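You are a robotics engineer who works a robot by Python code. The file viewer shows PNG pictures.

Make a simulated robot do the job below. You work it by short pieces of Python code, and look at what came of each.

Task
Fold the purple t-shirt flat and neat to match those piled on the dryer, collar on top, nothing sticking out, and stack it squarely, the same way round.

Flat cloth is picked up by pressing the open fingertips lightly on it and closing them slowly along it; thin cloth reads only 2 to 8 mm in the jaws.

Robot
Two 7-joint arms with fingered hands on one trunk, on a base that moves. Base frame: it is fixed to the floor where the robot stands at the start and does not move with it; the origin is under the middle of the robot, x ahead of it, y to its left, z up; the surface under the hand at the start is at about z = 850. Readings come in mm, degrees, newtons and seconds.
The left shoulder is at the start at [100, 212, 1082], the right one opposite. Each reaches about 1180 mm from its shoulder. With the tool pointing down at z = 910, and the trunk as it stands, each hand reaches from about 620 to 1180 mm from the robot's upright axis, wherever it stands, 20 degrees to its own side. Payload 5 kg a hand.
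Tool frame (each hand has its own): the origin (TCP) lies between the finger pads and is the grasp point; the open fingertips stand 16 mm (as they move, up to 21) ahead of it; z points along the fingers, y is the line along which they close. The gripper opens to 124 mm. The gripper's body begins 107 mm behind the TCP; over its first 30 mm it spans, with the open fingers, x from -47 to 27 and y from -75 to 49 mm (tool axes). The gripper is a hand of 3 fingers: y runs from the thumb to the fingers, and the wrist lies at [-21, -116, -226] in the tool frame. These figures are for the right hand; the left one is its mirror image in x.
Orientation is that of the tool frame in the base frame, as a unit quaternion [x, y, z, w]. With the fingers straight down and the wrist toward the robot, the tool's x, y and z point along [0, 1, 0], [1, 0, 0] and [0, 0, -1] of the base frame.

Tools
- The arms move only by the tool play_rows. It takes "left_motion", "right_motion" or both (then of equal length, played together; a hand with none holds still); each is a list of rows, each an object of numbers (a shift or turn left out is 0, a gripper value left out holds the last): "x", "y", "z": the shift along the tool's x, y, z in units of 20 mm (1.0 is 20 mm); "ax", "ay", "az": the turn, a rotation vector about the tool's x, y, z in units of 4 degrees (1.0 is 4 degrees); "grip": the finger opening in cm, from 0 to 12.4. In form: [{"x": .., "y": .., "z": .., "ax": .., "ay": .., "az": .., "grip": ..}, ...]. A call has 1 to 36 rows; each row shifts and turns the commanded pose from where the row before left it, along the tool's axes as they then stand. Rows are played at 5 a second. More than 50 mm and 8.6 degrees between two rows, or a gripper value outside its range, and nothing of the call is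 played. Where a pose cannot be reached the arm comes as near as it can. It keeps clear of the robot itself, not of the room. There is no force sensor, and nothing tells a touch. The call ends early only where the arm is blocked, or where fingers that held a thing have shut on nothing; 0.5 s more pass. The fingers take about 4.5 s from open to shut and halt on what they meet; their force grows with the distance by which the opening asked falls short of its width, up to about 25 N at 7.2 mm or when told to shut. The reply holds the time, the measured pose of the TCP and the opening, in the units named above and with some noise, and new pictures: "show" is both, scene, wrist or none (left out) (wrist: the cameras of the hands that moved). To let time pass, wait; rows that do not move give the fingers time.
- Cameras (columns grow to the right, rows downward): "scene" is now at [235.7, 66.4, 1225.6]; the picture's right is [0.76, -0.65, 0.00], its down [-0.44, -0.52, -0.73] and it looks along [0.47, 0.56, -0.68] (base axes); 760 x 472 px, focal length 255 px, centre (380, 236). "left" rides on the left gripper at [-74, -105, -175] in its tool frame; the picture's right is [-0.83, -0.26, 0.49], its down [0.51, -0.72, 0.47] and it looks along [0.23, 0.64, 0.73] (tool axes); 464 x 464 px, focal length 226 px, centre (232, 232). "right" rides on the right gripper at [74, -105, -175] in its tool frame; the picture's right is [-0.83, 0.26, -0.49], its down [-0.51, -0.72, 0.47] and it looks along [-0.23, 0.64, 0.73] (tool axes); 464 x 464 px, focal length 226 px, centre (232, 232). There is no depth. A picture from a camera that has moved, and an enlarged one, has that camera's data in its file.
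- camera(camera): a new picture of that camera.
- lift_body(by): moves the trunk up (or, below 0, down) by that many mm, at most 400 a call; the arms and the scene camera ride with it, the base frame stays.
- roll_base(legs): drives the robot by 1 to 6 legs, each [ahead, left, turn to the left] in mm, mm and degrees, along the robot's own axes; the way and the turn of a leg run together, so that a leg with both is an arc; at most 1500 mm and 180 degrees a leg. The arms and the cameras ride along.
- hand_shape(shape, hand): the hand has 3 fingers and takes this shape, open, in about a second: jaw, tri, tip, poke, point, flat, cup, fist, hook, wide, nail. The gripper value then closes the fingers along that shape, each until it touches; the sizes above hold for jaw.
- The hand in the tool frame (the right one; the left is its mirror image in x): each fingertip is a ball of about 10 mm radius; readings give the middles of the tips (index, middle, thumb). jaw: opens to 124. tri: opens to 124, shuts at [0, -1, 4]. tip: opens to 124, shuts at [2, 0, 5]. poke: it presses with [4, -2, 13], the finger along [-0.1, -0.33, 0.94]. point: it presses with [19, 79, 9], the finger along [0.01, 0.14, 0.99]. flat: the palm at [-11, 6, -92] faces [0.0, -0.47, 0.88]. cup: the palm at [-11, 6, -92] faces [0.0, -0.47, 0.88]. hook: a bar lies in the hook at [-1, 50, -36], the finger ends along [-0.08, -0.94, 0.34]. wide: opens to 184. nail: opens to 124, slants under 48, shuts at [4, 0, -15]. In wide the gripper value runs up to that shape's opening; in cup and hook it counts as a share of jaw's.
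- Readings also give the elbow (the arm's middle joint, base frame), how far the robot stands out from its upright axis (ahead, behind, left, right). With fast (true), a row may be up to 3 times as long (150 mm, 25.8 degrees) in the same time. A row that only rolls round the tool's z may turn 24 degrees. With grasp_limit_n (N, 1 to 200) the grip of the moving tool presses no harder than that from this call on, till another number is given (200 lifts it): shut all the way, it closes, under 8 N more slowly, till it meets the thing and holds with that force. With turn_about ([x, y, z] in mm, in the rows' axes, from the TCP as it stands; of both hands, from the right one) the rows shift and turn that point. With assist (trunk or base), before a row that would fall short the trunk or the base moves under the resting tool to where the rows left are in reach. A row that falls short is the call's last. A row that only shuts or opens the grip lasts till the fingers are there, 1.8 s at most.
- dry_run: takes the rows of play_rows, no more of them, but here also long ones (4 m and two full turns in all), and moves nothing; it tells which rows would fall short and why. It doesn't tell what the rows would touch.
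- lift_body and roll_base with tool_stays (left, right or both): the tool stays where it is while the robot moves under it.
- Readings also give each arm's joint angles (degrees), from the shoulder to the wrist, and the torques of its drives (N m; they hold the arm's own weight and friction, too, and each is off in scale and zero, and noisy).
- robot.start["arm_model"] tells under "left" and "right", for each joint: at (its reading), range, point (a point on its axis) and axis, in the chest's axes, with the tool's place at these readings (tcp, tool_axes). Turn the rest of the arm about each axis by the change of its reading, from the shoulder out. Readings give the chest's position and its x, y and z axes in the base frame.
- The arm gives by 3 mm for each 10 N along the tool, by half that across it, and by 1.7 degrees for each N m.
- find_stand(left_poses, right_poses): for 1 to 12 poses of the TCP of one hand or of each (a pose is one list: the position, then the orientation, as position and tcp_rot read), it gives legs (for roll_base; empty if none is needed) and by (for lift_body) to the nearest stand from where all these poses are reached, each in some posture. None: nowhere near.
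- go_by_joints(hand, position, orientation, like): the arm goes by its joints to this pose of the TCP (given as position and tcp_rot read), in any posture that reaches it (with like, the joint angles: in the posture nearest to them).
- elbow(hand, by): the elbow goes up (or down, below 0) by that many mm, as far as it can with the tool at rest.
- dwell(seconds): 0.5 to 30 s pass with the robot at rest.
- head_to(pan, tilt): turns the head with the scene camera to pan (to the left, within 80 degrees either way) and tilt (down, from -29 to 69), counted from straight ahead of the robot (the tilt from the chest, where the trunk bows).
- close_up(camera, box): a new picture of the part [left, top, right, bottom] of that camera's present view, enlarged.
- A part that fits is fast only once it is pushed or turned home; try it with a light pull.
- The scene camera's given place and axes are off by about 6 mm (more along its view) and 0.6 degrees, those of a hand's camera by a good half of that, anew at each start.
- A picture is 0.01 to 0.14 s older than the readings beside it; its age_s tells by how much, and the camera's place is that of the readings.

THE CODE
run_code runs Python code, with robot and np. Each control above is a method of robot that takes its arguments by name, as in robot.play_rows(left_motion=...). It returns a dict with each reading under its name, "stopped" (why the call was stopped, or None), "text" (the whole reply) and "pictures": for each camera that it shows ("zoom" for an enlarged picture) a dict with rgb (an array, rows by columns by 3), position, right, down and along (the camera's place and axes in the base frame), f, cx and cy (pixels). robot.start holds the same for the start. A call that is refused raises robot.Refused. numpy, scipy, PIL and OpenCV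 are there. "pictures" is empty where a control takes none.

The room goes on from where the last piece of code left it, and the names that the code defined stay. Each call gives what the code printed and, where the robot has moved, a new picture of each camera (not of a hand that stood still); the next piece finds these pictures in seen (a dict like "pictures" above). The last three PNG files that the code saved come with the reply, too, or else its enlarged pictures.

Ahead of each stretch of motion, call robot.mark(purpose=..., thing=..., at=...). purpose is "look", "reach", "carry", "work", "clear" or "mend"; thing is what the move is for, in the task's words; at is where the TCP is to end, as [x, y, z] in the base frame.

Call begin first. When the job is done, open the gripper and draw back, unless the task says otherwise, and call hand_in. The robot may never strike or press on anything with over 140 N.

Request:
begin()

```text
The code runs in /workdir/runs/start0.
time: 0.0
left_position: [425.5, 540.2, 1123.2]
left_tcp_rot: [0.705, 0.709, -0.004, 0.0]
left_finger_gap: 123.8
left_shape: jaw
left_fingertips: [[-9.0, 70.5, 4.5], [15.6, 71.9, 4.6], [0.3, -72.7, 2.1]]
left_joint angles: [-24.3, 74.5, 108.1, 125.2, 98.0, -97.8, 20.9]
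left_joint torques: [3.43, 17.8, 12.58, -4.89, -0.25, 1.41, 0.15]
left_elbow: [11.0, 682.1, 1045.2]
right_position: [761.3, 75.0, 1069.5]
right_tcp_rot: [0.71, 0.705, 0.001, -0.001]
right_finger_gap: 123.8
right_shape: jaw
right_fingertips: [[8.8, 71.5, 4.1], [-16.3, 71.7, 4.8], [0.0, -72.0, 1.8]]
right_joint angles: [135.4, 22.0, -74.9, 100.8, 65.1, -98.2, 73.9]
right_joint torques: [46.41, -0.39, 17.54, 3.08, -0.38, 0.64, 0.31]
right_elbow: [549.1, -358.0, 1163.1]
trunk travel left (down, up): [-271.0, 293.0]
robot x, y, heading: [0.2, 2.6, 0.3]
stands out: [850.0, 300.0, 760.0, 440.0]
chest position: [83.6, 0.1, 1094.0]
chest axes: [[0.8052, -0.0001, -0.593], [0.0001, 1.0, 0.0], [0.593, -0.0001, 0.8052]]
head pan, tilt: [49.6, 43.0]
at 0 s; pictures: scene, right, left
```

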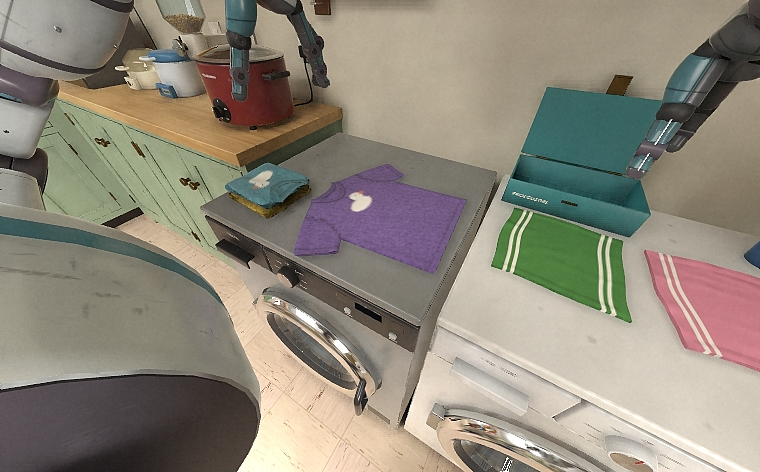

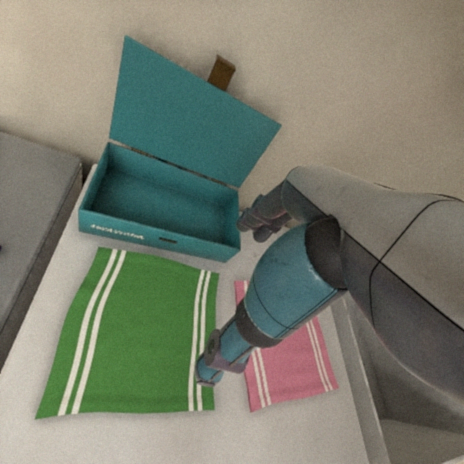

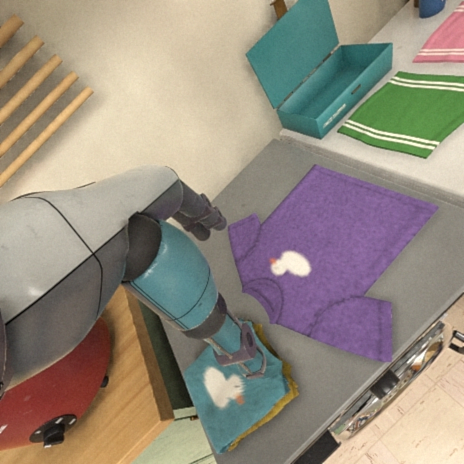

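```python
from PIL import Image
import json
s=robot.start
print(s.keys())
for k,p in s['pictures'].items():
    print(k,{a:b for a,b in p.items() if a!='rgb'})
print(json.dumps(s['arm_model']))
r=robot.close_up(camera='scene',box=[210,140,330,230]); z1=r['pictures']['zoom']; Image.fromarray(z1['rgb']).save('a.png'); print({a:b for a,b in z1.items() if a!='rgb'},z1['rgb'].shape)
r=robot.close_up(camera='scene',box=[270,140,490,290]); z2=r['pictures']['zoom']; Image.fromarray(z2['rgb']).save('b.png')
r=robot.close_up(camera='left',box=[170,310,320,460]); z3=r['pictures']['zoom']; Image.fromarray(z3['rgb']).save('c.png')
print(r['text'])
```

```text
dict_keys(['stopped', 'text', 'time', 'left_position', 'left_tcp_rot', 'left_finger_gap', 'left_shape', 'left_fingertips', 'left_joint angles', 'left_joint torques', 'left_elbow', 'right_position', 'right_tcp_rot', 'right_finger_gap', 'right_shape', 'right_fingertips', 'right_joint angles', 'right_joint torques', 'right_elbow', 'trunk travel left (down, up)', 'robot x, y, heading', 'stands out', 'chest position', 'chest axes', 'head pan, tilt', 'pictures', 'arm_model'])
scene {'position': array([ 235.7,   66.4, 1225.6]), 'right': array([ 0.761 , -0.6488,  0.    ]), 'down': array([-0.4422, -0.5187, -0.7317]), 'along': array([ 0.4747,  0.5568, -0.6816]), 'f': 254.7, 'cx': 380.0, 'cy': 236.0, 'age_s': 0.018}
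right {'position': array([ 657.2,  149.4, 1244.4]), 'right': array([ 0.2569, -0.8336,  0.4889]), 'down': array([-0.7247, -0.5008, -0.4732]), 'along': array([ 0.6394, -0.2328, -0.7328]), 'f': 226.2, 'cx': 232.0, 'cy': 232.0, 'age_s': 0.025}
left {'position': array([ 322.1,  465.9, 1298.3]), 'right': array([-0.26  , -0.8333, -0.4878]), 'down': array([-0.7271,  0.5014, -0.4689]), 'along': array([ 0.6354,  0.2328, -0.7363]), 'f': 226.2, 'cx': 232.0, 'cy': 232.0, 'age_s': 0.034}
{"left": {"at": [-24.33, 74.46, 108.11, 125.19, 98.02, -97.8, 20.91], "range": [[-66.0, 170.0], [-23.0, 147.0], [-147.0, 147.0], [2.0, 144.0], [-164.0, 164.0], [-115.0, 115.0], [-172.0, 172.0]], "point": [[20.0, 127.9, 0.0], [20.0, 211.7, 0.0], [4.2, 350.0, -35.0], [-29.4, 681.8, -82.2], [-10.9, 666.3, 61.6], [31.3, 562.0, 340.0], [83.9, 562.0, 324.0]], "axis": [[0.0, -1.0, 0.0], [0.9112, 0.0, -0.4119], [0.1103, -0.9635, 0.2441], [0.9894, 0.0833, -0.1186], [-0.1404, 0.3472, -0.9272], [-0.1025, -0.9366, -0.3352], [-0.9566, 0.0004, 0.2913]], "slides": [false, false, false, false, false, false, false], "tcp": [257.7, 540.3, 226.0], "tool_axes": [[-0.0016, 1.0, -0.0067], [0.8084, 0.0053, 0.5886], [0.5887, -0.0044, -0.8084]]}, "right": {"at": [135.42, 21.96, -74.89, 100.76, 65.13, -98.19, 73.94], "range": [[-66.0, 170.0], [-23.0, 147.0], [-147.0, 147.0], [2.0, 144.0], [-164.0, 164.0], [-115.0, 115.0], [-172.0, 172.0]], "point": [[20.0, -128.0, 0.0], [20.0, -211.7, 0.0], [113.4, -265.4, 94.8], [333.8, -358.4, 331.9], [349.5, -231.5, 401.8], [332.9, 53.6, 494.6], [385.6, 53.6, 478.9]], "axis": [[0.0, -1.0, 0.0], [0.7123, 0.0, -0.7018], [0.6509, -0.3739, 0.6607], [-0.7561, -0.2418, 0.6081], [-0.0551, 0.9495, 0.309], [0.2737, -0.2833, 0.9191], [0.9583, -0.0013, -0.2858]], "slides": [false, false, false, false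, false, false, false], "tcp": [560.0, 75.0, 381.9], "tool_axes": [[0.0033, 1.0, 0.0063], [0.8049, -0.0064, 0.5933], [0.5934, 0.0031, -0.8049]]}}
{'position': array([ 235.7,   66.4, 1225.6]), 'right': array([ 0.761 , -0.6488,  0.    ]), 'down': array([-0.4422, -0.5187, -0.7317]), 'along': array([ 0.4747,  0.5568, -0.6816]), 'f': 1335.6, 'cx': 956.9, 'cy': 503.5, 'age_s': 0.018} (472, 760, 3)
3.09 times; it has an f, cx and cy of its own
at 0 s; pictures: a.png, b.png, c.png
```

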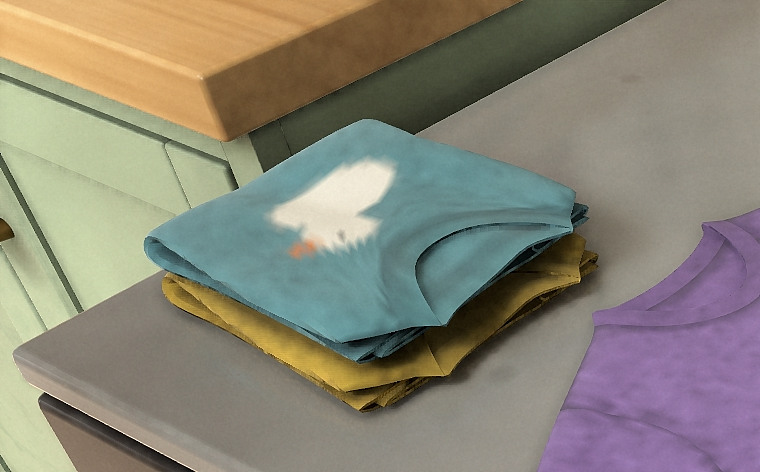

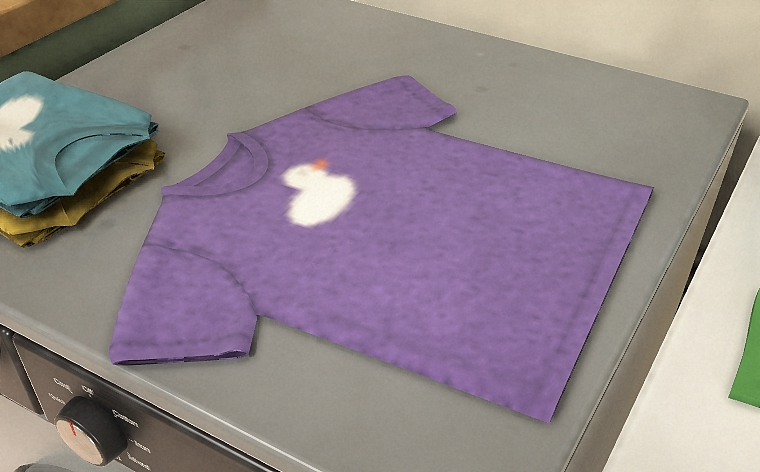

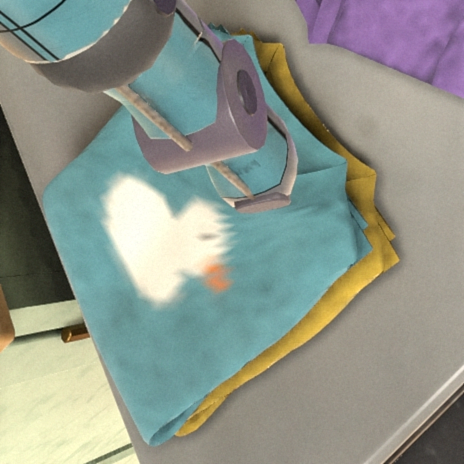

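```python
import cv2
def ray(p,u,v):
    d=p['along']+p['right']*(u-p['cx'])/p['f']+p['down']*(v-p['cy'])/p['f']
    return np.array(p['position'],float),d/np.linalg.norm(d)
def onz(p,u,v,z):
    o,d=ray(p,u,v); return o+d*(z-o[2])/d[2]
def tri(*obs):
    A=np.zeros((3,3));b=np.zeros(3);R=[]
    for p,u,v in obs:
        o,d=ray(p,u,v);M=np.eye(3)-np.outer(d,d);A+=M;b+=M@o;R.append((o,M))
    X=np.linalg.solve(A,b)
    return X.round(1),[round(float(np.linalg.norm(M@(X-o))),1) for o,M in R]
def proj(p,X):
    d=np.asarray(X,float)-p['position']
    z=d@p['along']
    return np.stack([p['cx']+p['f']*(d@p['right'])/z,p['cy']+p['f']*(d@p['down'])/z],-1)
def ortho(p,z,x0,x1,y0,y1,s=1.5,grid=50):
    # image: up=+x, left=+y
    H=int((x1-x0)*s);W=int((y1-y0)*s)
    xs=x1-(np.arange(H)+.5)/s; ys=y1-(np.arange(W)+.5)/s
    X=np.stack([np.repeat(xs[:,None],W,1),np.repeat(ys[None],H,0),np.full((H,W),z)],-1)
    uv=proj(p,X).astype(np.float32)
    im=cv2.remap(np.ascontiguousarray(p['rgb']),uv[...,0]-.5,uv[...,1]-.5,cv2.INTER_CUBIC)
    if grid:
        ov=im.copy()
        for x in range(int(np.ceil(x0/grid))*grid,int(x1),grid):
            r=int((x1-x)*s);cv2.line(ov,(0,r),(W,r),(255,255,0),1);cv2.putText(im,str(x),(2,r-2),0,.4,(255,255,255),1);cv2.putText(ov,str(x),(2,r-2),0,.4,(255,255,255),1)
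        for y in range(int(np.ceil(y0/grid))*grid,int(y1),grid):
            c=int((y1-y)*s);cv2.line(ov,(c,0),(c,H),(255,255,0),1);cv2.putText(im,str(y),(c+2,12),0,.4,(255,255,255),1);cv2.putText(ov,str(y),(c+2,12),0,.4,(255,255,255),1)
        im=cv2.addWeighted(im,.75,ov,.25,0)
    return im
def save(im,n): Image.fromarray(im).save(n)
z4=robot.close_up(camera='left',box=[215,150,455,390])['pictures']['zoom']
z5=robot.close_up(camera='scene',box=[190,110,510,340])['pictures']['zoom']
save(z4['rgb'],'a.png')
save(ortho(z5,850,350,1050,150,900,1.2),'b.png')
save(ortho(s['pictures']['left'],850,350,1050,150,900,1.2),'c.png')
```

```text
at 0 s; pictures: a.png, b.png, c.png
```

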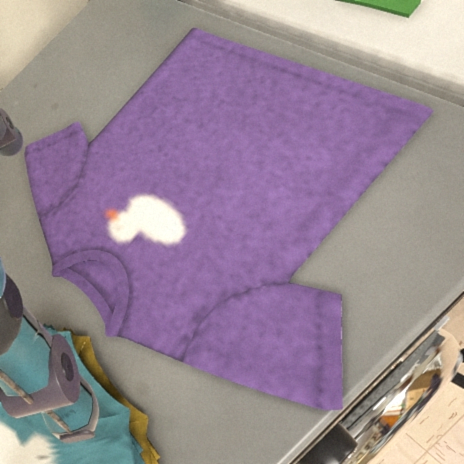

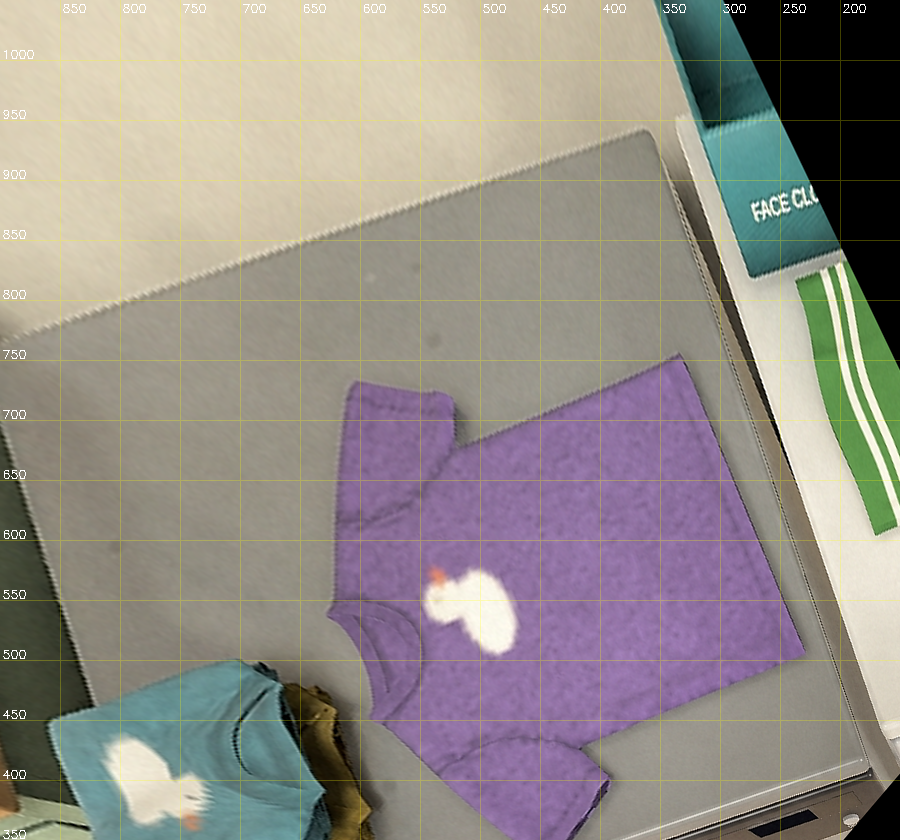

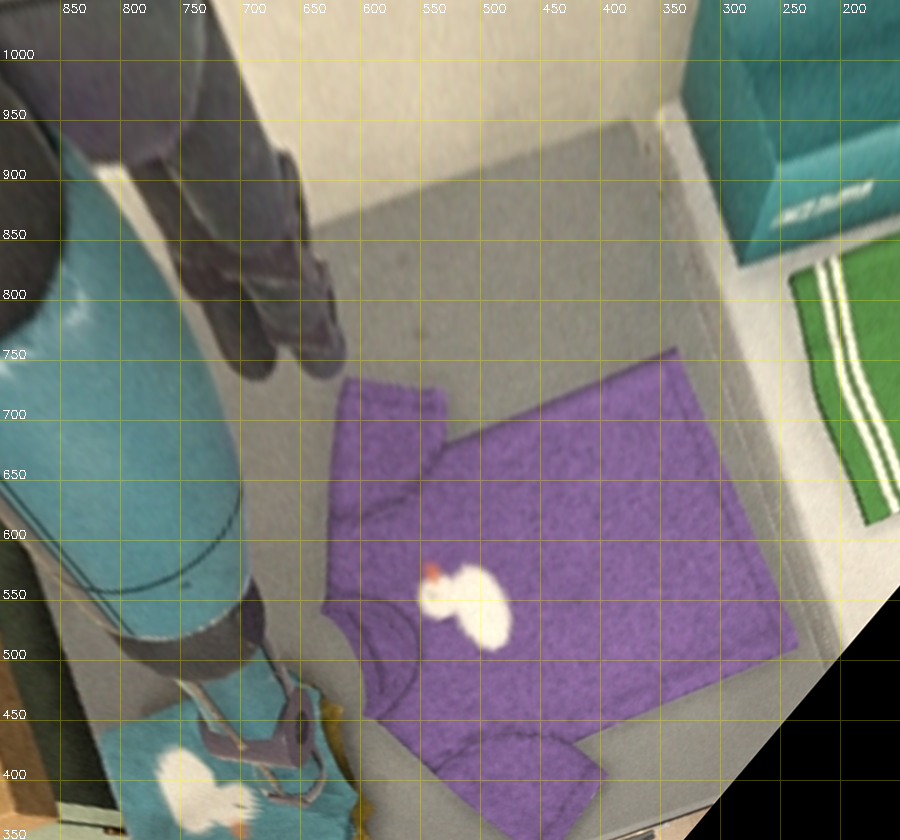

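```python
pts={'hem_far':((z2,654,187),(z4,195,28)),'hem_near':((z2,550,421),(z4,433,111)),'pit_near':((z2,257,316),(z4,290,281)),
'col_near':((z2,162,188),(z4,110,336)),'col_far':((z2,229,133),(z4,53,273)),'slv_near_top':((z2,111,361),(z4,342,409)),'slv_near_bot':((z2,250,352),(z4,342,294)),
'slv_far_top':((z2,408,75),(z4,26,146)),'slv_far_bot':((z2,456,110),(z4,80,123)),'beak':((z2,320,165),(z4,111,215)),
'pile_beak':((z1,303,249),(z3,215,277)),'pile_colnear':((z1,444,325),(z3,346,164)),'pile_foldnear':((z1,146,241),(z3,152,443)),'pile_foldfar':((z1,365,119),(z3,44,198)),'pile_shnear':((z1,337,343),(z3,359,257)),'y_col':((z1,443,375),(z3,376,175)),'y_sh':((z1,362,410),(z3,399,262))}
P={}
for k,o in pts.items():
    P[k],e=tri(*o);print(k,P[k],e, onz(*o[0],853).round(0), onz(*o[1],853).round(0))
```

```text
hem_far [760.2 335.1 847.4] [0.4, 0.4] [752. 331. 853.] [755. 337. 853.]
hem_near [512.6 231.7 843.7] [0.9, 0.9] [505. 228. 853.] [510. 236. 853.]
pit_near [429.5 420.7 845.6] [2.0, 2.0] [424. 414. 853.] [430. 421. 853.]
col_near [452.6 594.8 847.6] [0.5, 0.5] [449. 587. 853.] [452. 593. 853.]
col_far [542.2 632.8 847.2] [1.4, 1.4] [536. 624. 853.] [541. 630. 853.]
slv_near_top [332.5 443.2 849.1] [1.3, 1.3] [330. 440. 853.] [334. 443. 853.]
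slv_near_bot [404.2 392.5 849. ] [0.8, 0.8] [402. 389. 853.] [404. 393. 853.]
slv_far_top [738.9 612.5 845.7] [0.8, 0.8] [728. 602. 853.] [733. 610. 853.]
slv_far_bot [721.  527.1 849.2] [0.2, 0.2] [716. 522. 853.] [717. 527. 853.]
beak [575.2 542.5 844.2] [1.1, 1.1] [566. 531. 853.] [571. 541. 853.]
pile_beak [354.9 684.8 881. ] [0.7, 0.7] [364. 735. 853.] [358. 699. 853.]
pile_colnear [381.9 595.5 872.7] [0.1, 0.1] [390. 625. 853.] [385. 601. 853.]
pile_foldnear [299.9 741.9 880.4] [0.4, 0.4] [305. 796. 853.] [299. 760. 853.]
pile_foldfar [427.7 790.  882.7] [0.8, 0.8] [445. 853. 853.] [434. 813. 853.]
pile_shnear [339.8 604.7 878.1] [2.0, 2.0] [345. 644. 853.] [343. 613. 853.]
y_col [373.3 587.3 853.7] [1.0, 1.0] [373. 588. 853.] [374. 587. 853.]
y_sh [335.3 593.9 848.7] [0.1, 0.1] [334. 588. 853.] [335. 593. 853.]
at 0 s; pictures: none, as the robot has not moved
```

```python
from scipy.spatial.transform import Rotation as Rot, Slerp
from scipy.optimize import least_squares
TH=np.radians(22.3); A=np.array([np.cos(TH),np.sin(TH),0]); B=np.array([-np.sin(TH),np.cos(TH),0]); Z=np.array([0,0,1.]); H0=np.array([634.,284,0])
def W(a,b,z): return H0+a*A+b*B+z*Z
def toW(X): d=np.asarray(X,float)-H0; return np.array([d@A,d@B,d@Z])
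def ori(yaw=0,tilt=0,roll=0):
    # yaw of tool y from +a (deg, ccw); tilt>0: fingers point toward tool +y side ; roll about tool y
    R0=Rot.from_matrix(np.stack([B,A,-Z],1))
    return Rot.from_rotvec(Z*np.radians(yaw))*R0*Rot.from_rotvec([-np.radians(tilt),0,0])*Rot.from_rotvec([0,np.radians(roll),0])
def orthoW(p,z,a0,a1,b0,b1,s=1.5,grid=50):
    Hh=int((a1-a0)*s);Ww=int((b1-b0)*s)
    aa=a1-(np.arange(Hh)+.5)/s; bb=b1-(np.arange(Ww)+.5)/s
    X=H0+aa[:,None,None]*A+bb[None,:,None]*B+z*Z
    uv=proj(p,X).astype(np.float32)
    im=cv2.remap(np.ascontiguousarray(p['rgb']),uv[...,0]-.5,uv[...,1]-.5,cv2.INTER_CUBIC)
    if grid:
        ov=im.copy()
        for x in range(int(np.ceil(a0/grid))*grid,int(a1),grid):
            r=int((a1-x)*s);cv2.line(ov,(0,r),(Ww,r),(255,255,0),1)
            for q in (im,ov): cv2.putText(q,str(x),(2,r-2),0,.4,(255,255,255),1)
        for y in range(int(np.ceil(b0/grid))*grid,int(b1),grid):
            c=int((b1-y)*s);cv2.line(ov,(c,0),(c,Hh),(255,255,0),1)
            for q in (im,ov): cv2.putText(q,str(y),(c+2,12),0,.4,(255,255,255),1)
        im=cv2.addWeighted(im,.75,ov,.25,0)
    return im
save(orthoW(z5,848,-280,380,-100,650,1.3),'a.png')
save(orthoW(z1,878,-180,60,340,600,3,20),'b.png')
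zz=robot.close_up(camera='scene',box=[410,190,480,280])['pictures']['zoom']; save(zz['rgb'],'c.png')
def pose(a,b,z,**k): return list(W(a,b,z))+list(ori(**k).as_quat())
Lp=[pose(-70,330,865),pose(-170,330,1190),pose(120,330,875,tilt=-25),pose(-170,262,865),pose(110,262,880)]
Rp=[pose(-70,15,865),pose(-170,15,1190),pose(120,15,875,tilt=-25),pose(-85,5,865),pose(50,5,880)]
print(robot.find_stand(left_poses=Lp,right_poses=Rp)['text'])
print(toW([0,0,0]),toW(s['left_position']),toW(s['right_position']))
for k in P: print(k,toW(P[k]).round(0))
```

```text
legs: [[0.0, 0.0, 30.0]]
by: -200.0
[-694.34851076  -22.18435488    0.        ] [ -95.68955821  316.15533911 1123.2       ] [  38.47285981 -241.67360025 1069.5       ]
hem_far [136.  -1. 847.]
hem_near [-132.   -2.  844.]
pit_near [-137.  204.  846.]
col_near [-50. 356. 848.]
col_far [ 47. 358. 847.]
slv_near_top [-219.  262.  849.]
slv_near_bot [-171.  188.  849.]
slv_far_top [222. 264. 846.]
slv_far_bot [173. 192. 849.]
beak [ 44. 261. 844.]
pile_beak [-106.  477.  881.]
pile_colnear [-115.  384.  873.]
pile_foldnear [-135.  550.  880.]
pile_foldfar [  1. 546. 883.]
pile_shnear [-151.  408.  878.]
y_col [-126.  380.  854.]
y_sh [-159.  400.  849.]
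at 0 s; pictures: scene, a.png, b.png, c.png
```

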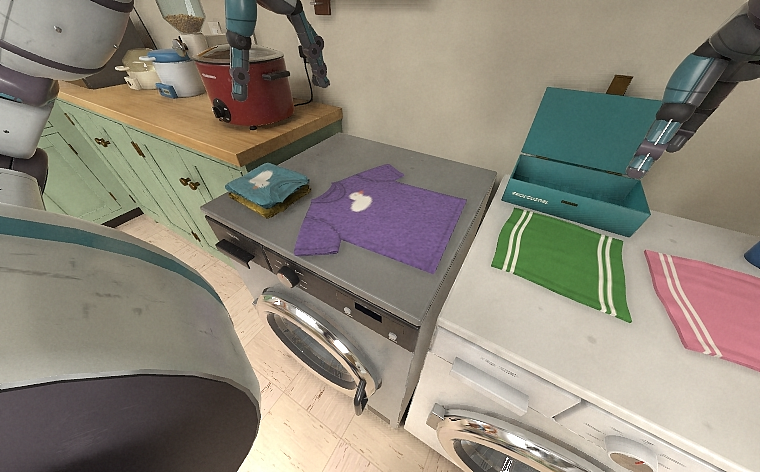

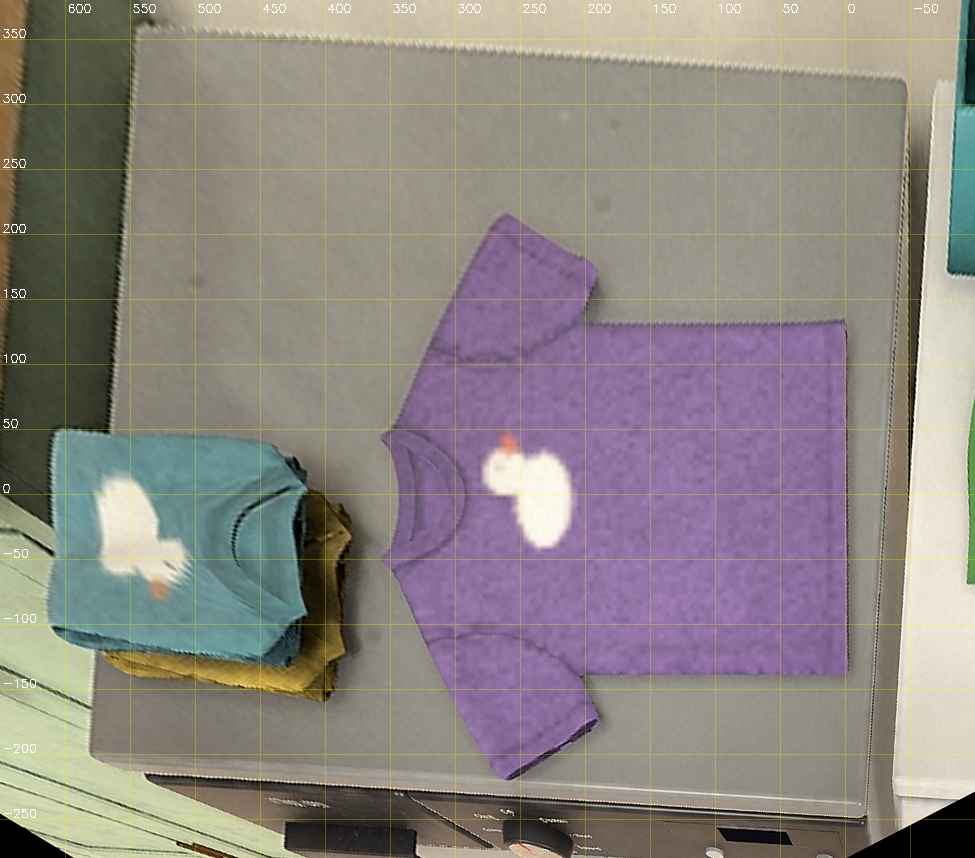

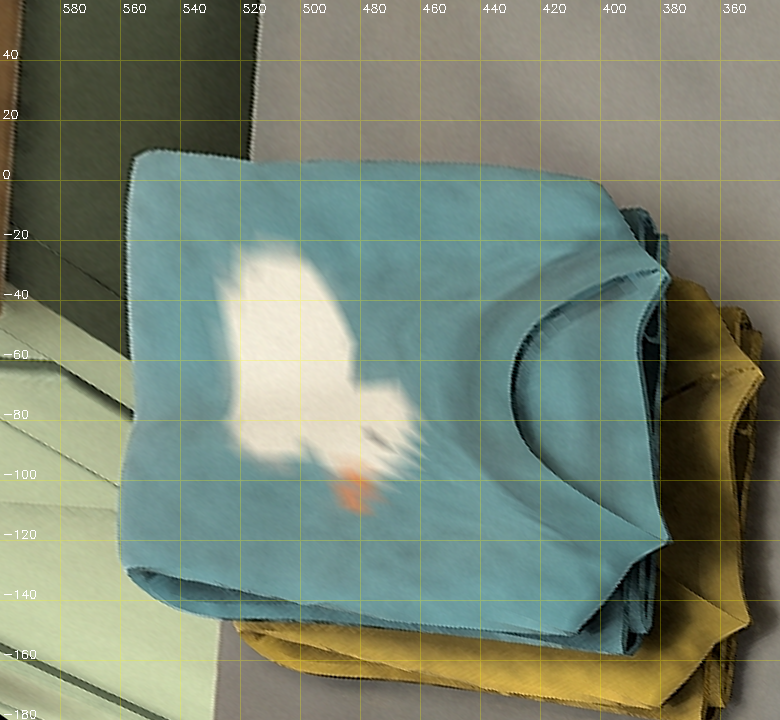

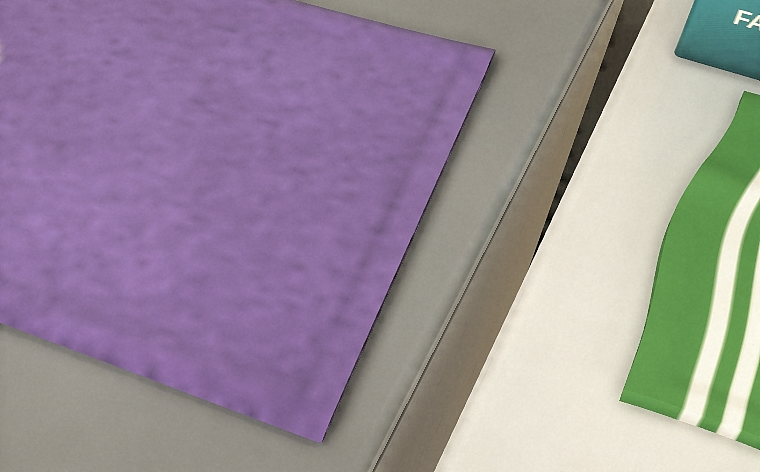

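```python
AM=s['arm_model']
def fk(h,q,full=False):
    m=AM[h];R=np.eye(3);t=np.zeros(3);pts=[]
    for i in range(7):
        p=np.array(m['point'][i]);ax=np.array(m['axis'][i]);ax=ax/np.linalg.norm(ax)
        pts.append(R@p+t)
        Ri=Rot.from_rotvec(ax*np.radians(q[i]-m['at'][i])).as_matrix()
        t=t+R@(p-Ri@p);R=R@Ri
    X=R@np.array(m['tcp'])+t;T=R@np.array(m['tool_axes']).T
    return (X,T,np.array(pts)) if full else (X,T)
def chest_for(a,b,head=0,cp=(83.6,0,1094),bow=36.4):
    Rb=Rot.from_rotvec(Z*(TH+np.radians(head)))
    return W(a,b,0)+Rb.apply(cp),(Rb*Rot.from_rotvec([0,np.radians(bow),0])).as_matrix()
def ik(h,X,R,ch,q0,w=0.02):
    c,C=ch;Xc=C.T@(np.asarray(X)-c);Rc=C.T@R.as_matrix();rg=np.array(AM[h]['range'])
    def f(q):
        x,T=fk(h,q);return np.r_[x-Xc,Rot.from_matrix(T@Rc.T).as_rotvec()*300,w*(q-q0)]
    r=least_squares(f,np.clip(q0,rg[:,0]+3.1,rg[:,1]-3.1),bounds=(rg[:,0]+3,rg[:,1]-3),max_nfev=40)
    pts=fk(h,r.x,True)[2]@C.T+c
    return r.x,np.linalg.norm(r.fun[:6]),pts
import time
t=time.time()
for (ra,rb) in [(-700,200),(-800,200),(-880,200)]:
    ch=chest_for(ra,rb);print('stand',ra,rb)
    for h,L in (('left',Lp),('right',Rp)):
        q=np.array(AM[h]['at'])
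        for p in L:
            q,e,pts=ik(h,p[:3],Rot.from_quat(p[3:]),ch,q)
            print(h,toW(p[:3]).round(0),q.round(0),round(e,1),'elb',toW(pts[3]).round(0))
print(time.time()-t)
```

```text
stand -700 200
left [-70. 330. 865.] [-57. 125.  95. 135.  54. -87.  81.] 0.0 elb [-294.  780. 1069.]
left [-170.  330. 1190.] [ -28.  130.  115.  129.   94. -107.   78.] 0.0 elb [-306.  757. 1238.]
left [120. 330. 875.] [-54. 143.  96.  88.  80. -88.  50.] 0.0 elb [-195.  669. 1082.]
left [-170.  262.  865.] [ -59.  138.   99.  141.   57. -101.   93.] 28.9 elb [-225.  708. 1049.]
left [110. 262. 880.] [-58. 142.  99. 107.  54. -82.  69.] 0.0 elb [-202.  678. 1056.]
right [-70.  15. 865.] [120.  62. -82. 136.  54. -83.  74.] 0.0 elb [-346. -418. 1060.]
right [-170.   15. 1190.] [ 150.   57.  -63.  130.   94. -107.   71.] 0.0 elb [-342. -395. 1211.]
right [120.  15. 875.] [124.  41. -81.  88.  80. -89.  46.] 0.0 elb [-217. -300. 1074.]
right [-85.   5. 865.] [118.  64. -79. 138.  54. -84.  74.] 0.0 elb [-362. -427. 1054.]
right [ 50.   5. 880.] [120.  56. -79. 118.  57. -79.  63.] 0.0 elb [-303. -387. 1055.]
stand -800 200
left [-70. 330. 865.] [-56. 130.  94. 121.  55. -81.  73.] 0.0 elb [-366.  756. 1068.]
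left [-170.  330. 1190.] [ -32.  133.  110.  118.   85. -103.   69.] 0.0 elb [-380.  740. 1225.]
left [120. 330. 875.] [-51. 144.  90.  78.  83. -77.  44.] 51.6 elb [-293.  664. 1104.]
left [-170.  262.  865.] [-54. 135.  91. 133.  54. -90.  88.] 0.0 elb [-336.  724. 1083.]
left [110. 262. 880.] [-52. 144.  90.  93.  59. -69.  63.] 26.1 elb [-292.  664. 1093.]
right [-70.  15. 865.] [120.  56. -81. 121.  55. -79.  67.] 0.0 elb [-406. -389. 1055.]
right [-170.   15. 1190.] [ 146.   53.  -66.  119.   85. -103.   63.] 0.0 elb [-408. -374. 1200.]
right [120.  15. 875.] [124.  31. -80.  66.  78. -88.  34.] 0.0 elb [-271. -225. 1073.]
right [-85.   5. 865.] [116.  58. -76. 124.  54. -81.  66.] 0.0 elb [-419. -398. 1038.]
right [ 50.   5. 880.] [118.  48. -76. 102.  57. -76.  54.] 0.0 elb [-357. -344. 1042.]
stand -880 200
left [-70. 330. 865.] [-56. 135.  94. 108.  56. -76.  66.] 0.0 elb [-419.  727. 1070.]
left [-170.  330. 1190.] [-33. 136. 107. 108.  80. -99.  62.] 0.0 elb [-439.  719. 1221.]
left [120. 330. 875.] [-51. 144.  90.  74.  83. -70.  40.] 101.8 elb [-372.  664. 1100.]
left [-170.  262.  865.] [-53. 137.  90. 122.  54. -84.  81.] 0.0 elb [-405.  710. 1089.]
left [110. 262. 880.] [-53. 144.  90.  86.  59. -60.  58.] 67.7 elb [-372.  664. 1087.]
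right [-70.  15. 865.] [120.  51. -81. 109.  56. -76.  60.] 0.0 elb [-451. -359. 1052.]
right [-170.   15. 1190.] [ 144.   49.  -69.  109.   80. -100.   56.] 0.0 elb [-460. -350. 1196.]
right [120.  15. 875.] [126.  18. -78.  39.  76. -85.  20.] 0.0 elb [-314. -125. 1083.]
right [-85.   5. 865.] [114.  52. -73. 111.  54. -79.  58.] 0.0 elb [-463. -367. 1022.]
right [ 50.   5. 880.] [117.  41. -73.  87.  56. -74.  46.] 0.0 elb [-399. -298. 1030.]
1.094503402709961
at 0 s; pictures: none, as the robot has not moved
```

```python
robot.mark(purpose='reach',thing='purple t-shirt',at=[float(v) for v in W(74,330,900)])
r=robot.lift_body(by=130)
print(r['text'])
```

```text
time: 2.2
left_position: [426.4, 540.5, 1252.4]
left_tcp_rot: [0.706, 0.708, -0.006, -0.002]
left_finger_gap: 123.8
left_shape: jaw
left_fingertips: [[-9.0, 70.5, 4.5], [15.6, 71.9, 4.6], [0.3, -72.7, 2.1]]
left_joint angles: [13.5, 76.9, 69.5, 123.1, 92.3, -107.9, 22.1]
left_joint torques: [7.91, 33.96, 11.49, -4.05, -0.21, 1.24, 0.22]
left_elbow: [70.0, 685.0, 1130.0]
right_position: [761.9, 75.1, 1197.8]
right_tcp_rot: [0.71, 0.705, -0.001, -0.001]
right_finger_gap: 123.8
right_shape: jaw
right_fingertips: [[8.8, 71.5, 4.1], [-16.3, 71.7, 4.8], [0.0, -72.0, 1.8]]
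right_joint angles: [111.1, 12.4, -51.3, 97.2, 44.5, -114.0, 59.0]
right_joint torques: [49.67, -1.92, 14.84, 7.84, -0.17, 0.71, 0.25]
right_elbow: [550.0, -287.0, 1158.0]
trunk travel left (down, up): [-401.0, 163.0]
robot x, y, heading: [0.3, 2.6, 0.3]
stands out: [860.0, 270.0, 760.0, 370.0]
chest position: [61.7, 0.2, 1215.9]
chest axes: [[0.869, -0.0003, -0.4949], [0.0002, 1.0, -0.0002], [0.4949, 0.0001, 0.869]]
head pan, tilt: [49.6, 43.0]
at 2 s; pictures: scene, right, left
```

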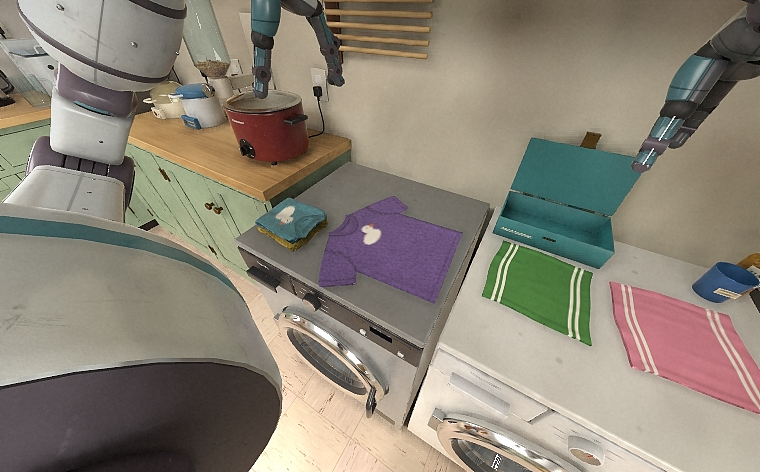

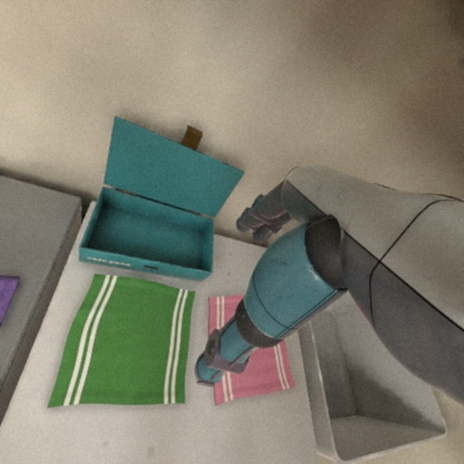

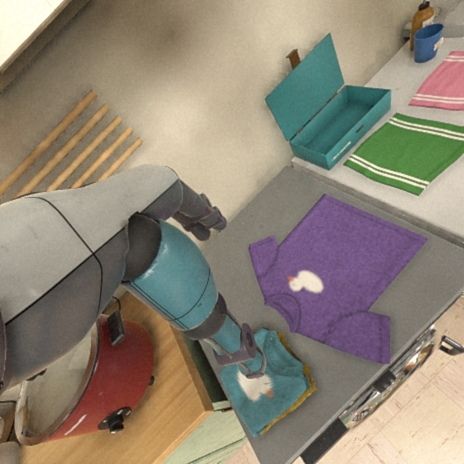

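```python
sc=seen['scene'];lc=seen['left']
for a_,b_ in [((428,57),(139,142)),((429,43),(129,130)),((430,28),(119,119)),((431,14),(107,107))]:
    X,e=tri((sc,*a_),(lc,*b_));print(toW(X).round(0),e)
X,e=tri((sc,305,119),(lc,116,322));print('cooker handle',toW(X).round(0),e)
X,e=tri((sc,265,197),(lc,213,402));print('counter corner',toW(X).round(0),e)
X,e=tri((sc,531,139),(lc,265,97));print('lid corner',toW(X).round(0),e)
CP=(61.7,0,1215.9);BOW=29.7
def T(a,b,z,**k): return (W(a,b,z),ori(**k))
LL=[T(0,400,1100),T(74,330,865),T(110,330,1180,tilt=10),T(-150,330,875,tilt=25),T(140,262,865),T(-146,262,890,tilt=35),T(-100,100,950,yaw=-45),T(-25,10,865,yaw=-90),T(-25,180,1020,yaw=-90),T(-25,345,890,yaw=-90,tilt=30),T(-25,180,870,yaw=-90),T(-25,380,1080,yaw=-90),T(-25,550,900,yaw=-90,tilt=30)]
RR=[T(74,100,1100),T(74,15,865),T(110,15,1180,tilt=10),T(-150,15,875,tilt=25),T(55,10,865),T(-60,10,885,tilt=35),T(-100,0,950,yaw=45),T(-125,10,865,yaw=90),T(-125,180,1020,yaw=90),T(-125,345,890,yaw=90,tilt=-30),T(-125,180,870,yaw=90),T(-125,380,1080,yaw=90),T(-125,550,900,yaw=90,tilt=-30)]
for (ra,rb) in [(-730,200),(-780,230)]:
    ch=chest_for(ra,rb,cp=CP,bow=BOW);print('stand',ra,rb)
    for h,L,q in (('left',LL,[90,55,20,123,60,-100,22]),('right',RR,r['right_joint angles'])):
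        q=np.array(q,float)
        if h=='left': q=np.array([110,50,-60,110,50,-90,60.])
        for X,R in L:
            q,e,pts=ik(h,X,R,ch,q)
            print(h,toW(X).round(0),q.round(0),round(e,1),'elb',toW(pts[3]).round(0))
```

```text
[ 407.  259. 1227.] [2.6, 2.6]
[ 396.  256. 1263.] [1.3, 1.3]
[ 384.  254. 1296.] [2.5, 2.5]
[ 382.  254. 1326.] [1.6, 1.6]
cooker handle [ 221.  627. 1048.] [7.8, 7.8]
counter corner [-44. 587. 900.] [7.4, 7.4]
lid corner [ 372.  -94. 1064.] [4.7, 4.7]
stand -730 200
left [   0.  400. 1100.] [108.  52. -60. 116.  60. -92.  56.] 0.0 elb [-334.  769. 1160.]
left [ 74. 330. 865.] [ 94.  42. -70. 104.  41. -77.  60.] 0.0 elb [-304.  706. 1053.]
left [ 110.  330. 1180.] [115.  39. -61. 102.  51. -90.  53.] 0.0 elb [-258.  687. 1189.]
left [-150.  330.  875.] [ 87.  55. -87. 141.  -2. -86.  88.] 22.8 elb [-394.  784. 1045.]
left [140. 262. 865.] [ 99.  31. -74.  91.  41. -75.  59.] 0.0 elb [-249.  631. 1063.]
left [-146.  262.  890.] [ 82.  44. -87. 141. -18. -96.  86.] 9.6 elb [-361.  721.  981.]
left [-100.  100.  950.] [ 96.  29. -68. 119.  54. -79.  37.] 0.0 elb [-246.  613. 1045.]
left [-25.  10. 865.] [ 91.  14. -65.  87.  78. -71. -28.] 0.0 elb [-228.  496.  997.]
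left [ -25.  180. 1020.] [ 98.  29. -55.  98.  91. -83. -28.] 0.0 elb [-243.  622. 1065.]
left [-25. 345. 890.] [ 66.  42. -30.  93. 112. -74. -65.] 0.0 elb [-405.  716.  928.]
left [-25. 180. 870.] [ 82.  27. -50.  96.  79. -81. -36.] 0.0 elb [-290.  603.  955.]
left [ -25.  380. 1080.] [ 93.  41. -37.  98.  98. -98. -39.] 0.0 elb [-305.  711. 1062.]
left [-25. 550. 900.] [ 63.  46. -14.  79. 116. -94. -75.] 0.0 elb [-436.  750.  942.]
right [  74.  100. 1100.] [ 100.   31.  -48.  103.   45. -102.   49.] 0.0 elb [-243. -234. 1085.]
right [ 74.  15. 865.] [ 81.  42. -51. 105.  37. -81.  48.] 0.0 elb [-346. -311.  987.]
right [ 110.   15. 1180.] [103.  37. -43. 102.  45. -96.  42.] 0.0 elb [-265. -283. 1116.]
right [-150.   15.  875.] [ 68.  63. -66. 141.  -1. -76.  80.] 27.9 elb [-483. -421. 1020.]
right [ 55.  10. 865.] [ 85.  47. -60. 108.  40. -78.  53.] 0.0 elb [-351. -339. 1024.]
right [-60.  10. 885.] [ 64.  59. -60. 135. -11. -70.  79.] 0.0 elb [-483. -407.  993.]
right [-100.    0.  950.] [ 79.  62. -46. 125.  73. -69.   9.] 0.0 elb [-447. -422. 1063.]
right [-125.   10.  865.] [ 73.  56. -46. 113.  94. -75. -45.] 0.0 elb [-432. -392. 1011.]
right [-125.  180. 1020.] [ 92.  38. -50. 115.  92. -84. -20.] 0.0 elb [-290. -282. 1041.]
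right [-125.  345.  890.] [ 99.  10. -74.  97.  72. -97.  -8.] 0.0 elb [-201.  -64. 1049.]
right [-125.  180.  870.] [ 81.  40. -56. 114.  83. -74. -28.] 0.0 elb [-336. -296.  982.]
right [-125.  380. 1080.] [103.  16. -57. 104.  85. -84.  -8.] 0.0 elb [-196. -111. 1088.]
right [-125.  550.  900.] [106. -14. -79.  70.  73. -91.  -9.] 0.0 elb [-206.  135. 1101.]
stand -780 230
left [   0.  400. 1100.] [109.  46. -61. 108.  58. -92.  54.] 0.0 elb [-346.  761. 1159.]
left [ 74. 330. 865.] [ 96.  36. -71.  95.  41. -75.  57.] 0.0 elb [-322.  693. 1054.]
left [ 110.  330. 1180.] [115.  33. -62.  93.  49. -87.  50.] 0.0 elb [-281.  673. 1191.]
left [-150.  330.  875.] [ 82.  50. -77. 137.  -0. -87.  82.] 0.0 elb [-433.  786. 1006.]
left [140. 262. 865.] [ 96.  23. -66.  80.  37. -75.  52.] 0.0 elb [-282.  599. 1034.]
left [-146.  262.  890.] [ 74.  39. -74. 135. -17. -91.  77.] 0.0 elb [-420.  717.  931.]
left [-100.  100.  950.] [ 91.  21. -60. 110.  50. -83.  29.] 0.0 elb [-292.  584. 1000.]
left [-25.  10. 865.] [ 90.   6. -57.  75.  73. -76. -35.] 0.0 elb [-276.  458.  984.]
left [ -25.  180. 1020.] [ 96.  20. -48.  88.  84. -89. -33.] 0.0 elb [-273.  582. 1041.]
left [-25. 345. 890.] [ 69.  31. -24.  85. 103. -82. -64.] 0.0 elb [-412.  672.  900.]
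left [-25. 180. 870.] [ 82.  18. -44.  86.  74. -86. -41.] 0.0 elb [-320.  566.  942.]
left [ -25.  380. 1080.] [  93.   31.  -32.   89.   90. -103.  -41.] 0.0 elb [-314.  675. 1045.]
left [-25. 550. 900.] [ 69.  37. -11.  72. 106. -99. -74.] 0.0 elb [-431.  723.  926.]
right [  74.  100. 1100.] [101.  31. -48.  95.  45. -98.  43.] 0.0 elb [-291. -205. 1094.]
right [ 74.  15. 865.] [ 83.  41. -50.  96.  39. -77.  42.] 0.0 elb [-383. -272.  994.]
right [ 110.   15. 1180.] [105.  37. -45.  94.  45. -90.  37.] 0.0 elb [-311. -251. 1128.]
right [-150.   15.  875.] [ 60.  63. -53. 139.   2. -71.  74.] 0.0 elb [-559. -396. 1011.]
right [ 55.  10. 865.] [ 82.  43. -51.  99.  39. -77.  44.] 0.0 elb [-395. -287.  998.]
right [-60.  10. 885.] [ 57.  57. -47. 129.  -7. -62.  71.] 0.0 elb [-546. -367.  965.]
right [-100.    0.  950.] [ 78.  59. -43. 116.  75. -71.   2.] 0.1 elb [-484. -380. 1051.]
right [-125.   10.  865.] [ 74.  52. -43. 104.  95. -80. -51.] 0.0 elb [-465. -346. 1001.]
right [-125.  180. 1020.] [ 91.  37. -47. 108.  92. -87. -28.] 0.0 elb [-339. -248. 1037.]
right [-125.  345.  890.] [ 98.  12. -71.  92.  71. -98. -16.] 0.0 elb [-254.  -47. 1044.]
right [-125.  180.  870.] [ 80.  38. -51. 106.  85. -78. -36.] 0.0 elb [-384. -257.  974.]
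right [-125.  380. 1080.] [101.  16. -54.  99.  85. -86. -15.] 0.0 elb [-250.  -87. 1079.]
right [-125.  550.  900.] [105. -12. -76.  66.  71. -92. -15.] 0.0 elb [-253.  149. 1095.]
at 2 s; pictures: none, as the robot has not moved
```

```python
print(seen['scene']['position'],seen['scene']['along'])
tgt=W(-780,210,0)[:2]-np.array([0.3,2.6]); th=np.radians(22.0)
V=np.array([[np.sin(th)/th,-(1-np.cos(th))/th],[(1-np.cos(th))/th,np.sin(th)/th]])
leg=np.linalg.solve(V,tgt);print(leg)
r=robot.roll_base(legs=[[float(leg[0]),float(leg[1]),22.0]],tool_stays='both')
print(r['text'])
r=robot.head_to(pan=3,tilt=48)
print(r['pictures']['scene']['position'],r['pictures']['scene']['along'])
```

```text
[ 203.8   66.7 1358.2] [ 0.4743  0.5566 -0.6821]
[-131.08109039  209.69110009]
time: 7.8
left_position: [426.3, 536.1, 1252.9]
left_tcp_rot: [0.705, 0.71, -0.004, -0.001]
left_finger_gap: 123.8
left_shape: jaw
left_fingertips: [[-9.0, 70.5, 4.5], [15.6, 71.9, 4.6], [0.3, -72.7, 2.1]]
left_joint angles: [-9.8, 134.8, 61.4, 111.5, 101.6, -58.8, 42.2]
left_joint torques: [28.54, 10.72, 15.27, -11.17, -0.44, 1.07, 0.1]
left_elbow: [-69.1, 786.1, 1473.9]
right_position: [763.1, 71.7, 1199.1]
right_tcp_rot: [0.708, 0.706, 0.003, -0.002]
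right_finger_gap: 123.8
right_shape: jaw
right_fingertips: [[8.8, 71.5, 4.1], [-16.3, 71.7, 4.8], [0.0, -72.0, 1.8]]
right_joint angles: [103.8, 50.8, -37.2, 90.9, 48.3, -103.3, 39.4]
right_joint torques: [44.0, 4.77, 15.0, 8.66, 0.12, 1.1, 0.41]
right_elbow: [412.0, -204.0, 1147.0]
trunk travel left (down, up): [-401.0, 162.0]
robot x, y, heading: [-166.3, 179.2, 22.2]
stands out: [910.0, 270.0, 620.0, 660.0]
chest position: [-109.7, 198.0, 1216.3]
chest axes: [[0.8055, 0.327, -0.4942], [-0.3759, 0.9267, 0.0005], [0.4581, 0.1854, 0.8693]]
head pan, tilt: [49.6, 43.0]
[  43.8  265.8 1351.5] [ 0.6071  0.285  -0.7418]
at 9 s; pictures: scene, left
```

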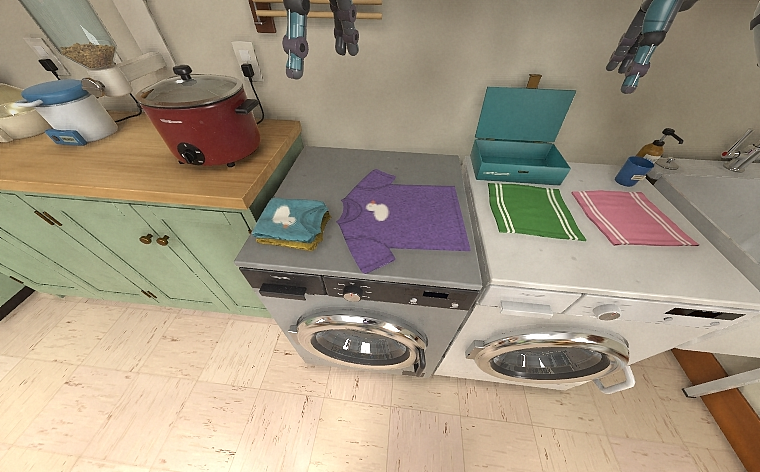

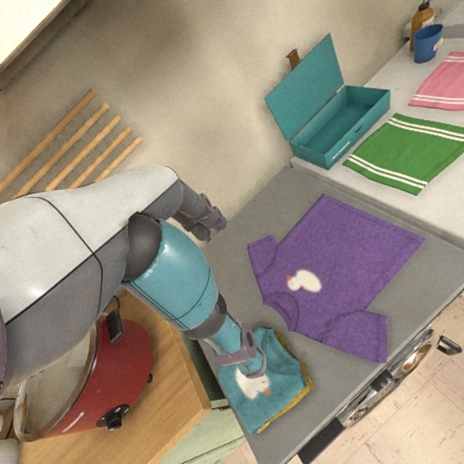

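```python
last=r
def zoomW(cam,pts,m=15):
    p=robot.camera(camera=cam)['pictures'][cam]
    uv=proj(p,np.array(pts));Hh,Ww=p['rgb'].shape[:2]
    box=[max(0,int(uv[:,0].min()-m)),max(0,int(uv[:,1].min()-m)),min(Ww,int(uv[:,0].max()+m)),min(Hh,int(uv[:,1].max()+m))]
    return robot.close_up(camera=cam,box=box)['pictures']['zoom']
def area(a0,a1,b0,b1,z=850): return [W(a,b,z) for a in (a0,a1) for b in (b0,b1)]
z6=zoomW('scene',area(-230,230,-10,370),4)
save(z6['rgb'],'a.png');save(orthoW(z6,848,-260,260,-60,420,1.8),'b.png')
z7=zoomW('scene',area(-160,10,370,570,870),4);save(z7['rgb'],'c.png')
def chest_now(r): return np.array(r['chest position']),np.array(r['chest axes']).T
ch=chest_now(last)
q0=np.array(last['left_joint angles'])
q1,e,pts=ik('left',W(74,325,960),ori(),ch,np.array([100,40,-62,100,45,-80,55.]));print(q1,e)
for t in np.linspace(0,1,9):
    X,Tm,pts=fk('left',q0+(q1-q0)*t,True);print(toW(ch[1]@X+ch[0]).round(0),toW(ch[1]@pts[3]+ch[0]).round(0))
```

```text
[ 99.69079033  37.09084515 -64.56324501  96.80410369  45.75158121
 -81.99820154  52.8055874 ] 0.0006241448809830504
[ -97.  313. 1252.] [-460.  731. 1473.]
[ -71.  515. 1278.] [-558.  804. 1447.]
[ -90.  684. 1254.] [-633.  857. 1379.]
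[-111.  785. 1177.] [-669.  887. 1284.]
[-104.  804. 1073.] [-657.  892. 1182.]
[-65. 743. 982.] [-601.  871. 1097.]
[ -7. 623. 931.] [-513.  826. 1047.]
[ 44. 474. 927.] [-412.  759. 1042.]
[ 74. 325. 960.] [-320.  676. 1084.]
at 9 s; pictures: a.png, b.png, c.png
```

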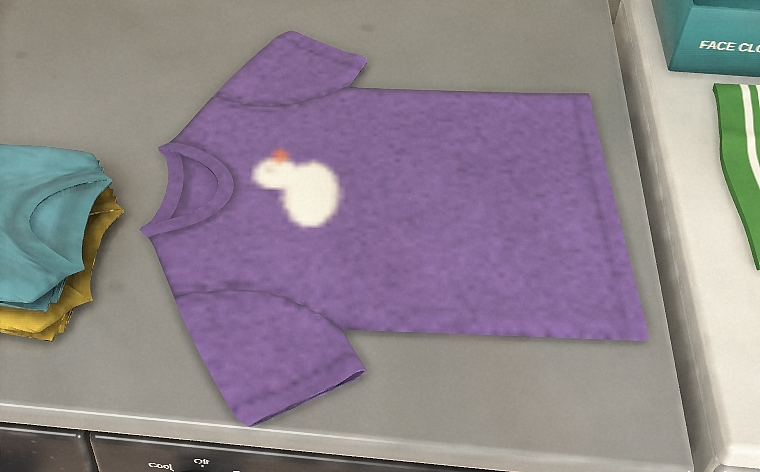

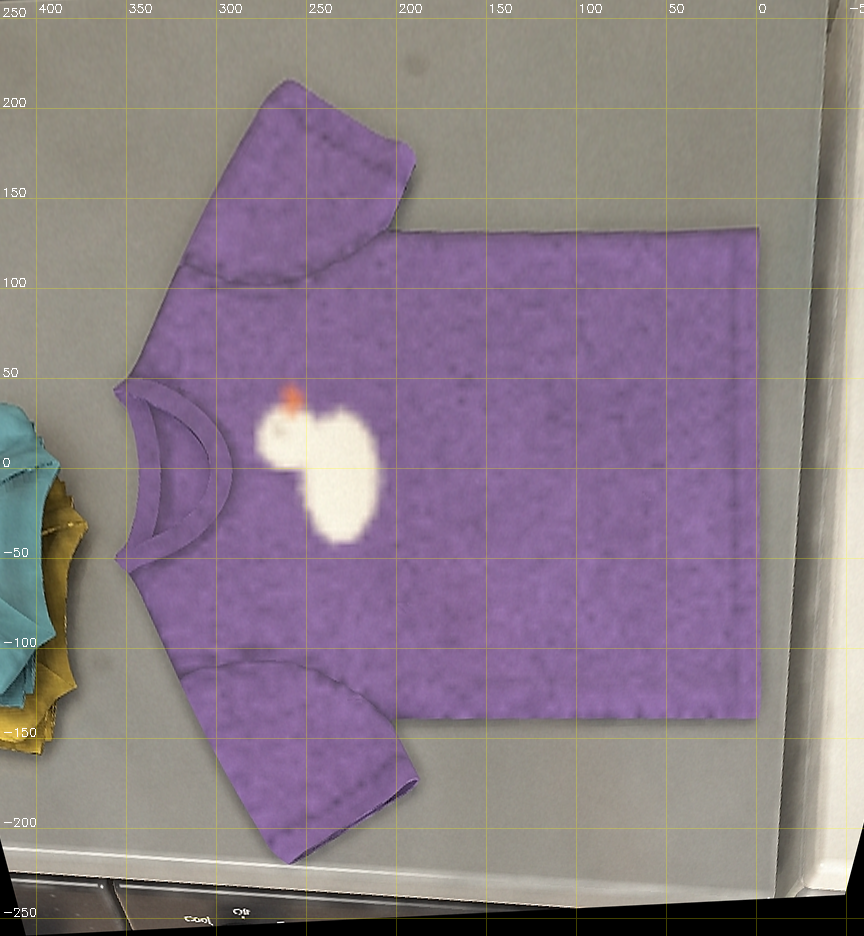

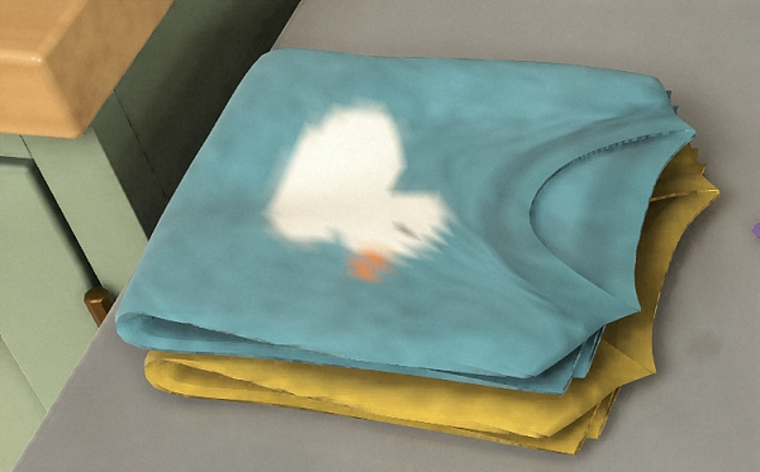

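```python
def meas(h,r=None):
    r=r or last
    return np.array(r[h+'_position'],float),Rot.from_quat(r[h+'_tcp_rot'])
def mkrows(start,poses,grips=None):
    X,R=start;rows=[]
    for i,(X2,R2) in enumerate(poses):
        d=R.inv().apply(X2-X)/20; w=np.degrees((R.inv()*R2).as_rotvec())/4
        row=dict(x=float(d[0]),y=float(d[1]),z=float(d[2]),ax=float(w[0]),ay=float(w[1]),az=float(w[2]))
        if grips is not None and grips[i] is not None: row['grip']=float(grips[i])/10
        rows.append(row);X,R=X2,R2
    return rows
d=robot.dry_run(left_motion=mkrows(meas('left'),LL[1:]))
print(d['text'])
d=robot.dry_run(right_motion=mkrows(meas('right'),RR[1:]))
print(d['text'])
```

```text
left hand would fall short: row 4, 6, 7, 8, 10 (row 4: joint 1, 2 at its end (1 is at the shoulder); short by 39.0 mm and 3.0 degrees; another posture of the arm reaches the last pose; with assist the robot looks for a place from which the rows are in reach)
left fingertips at the last pose, as now bent (base frame): [[419.0, 721.0, 932.0], [442.0, 729.0, 932.0], [380.0, 840.0, 862.0]]
right hand would fall short: row 11, 12 (row 11: the arm would meet the other arm; short by 12.0 mm and 0.0 degrees; another posture of the arm reaches the last pose; with assist the robot looks for a place from which the rows are in reach)
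right fingertips at the last pose, as now bent (base frame): [[278.0, 795.0, 860.0], [301.0, 805.0, 859.0], [333.0, 685.0, 933.0]]
at 9 s; pictures: scene
```

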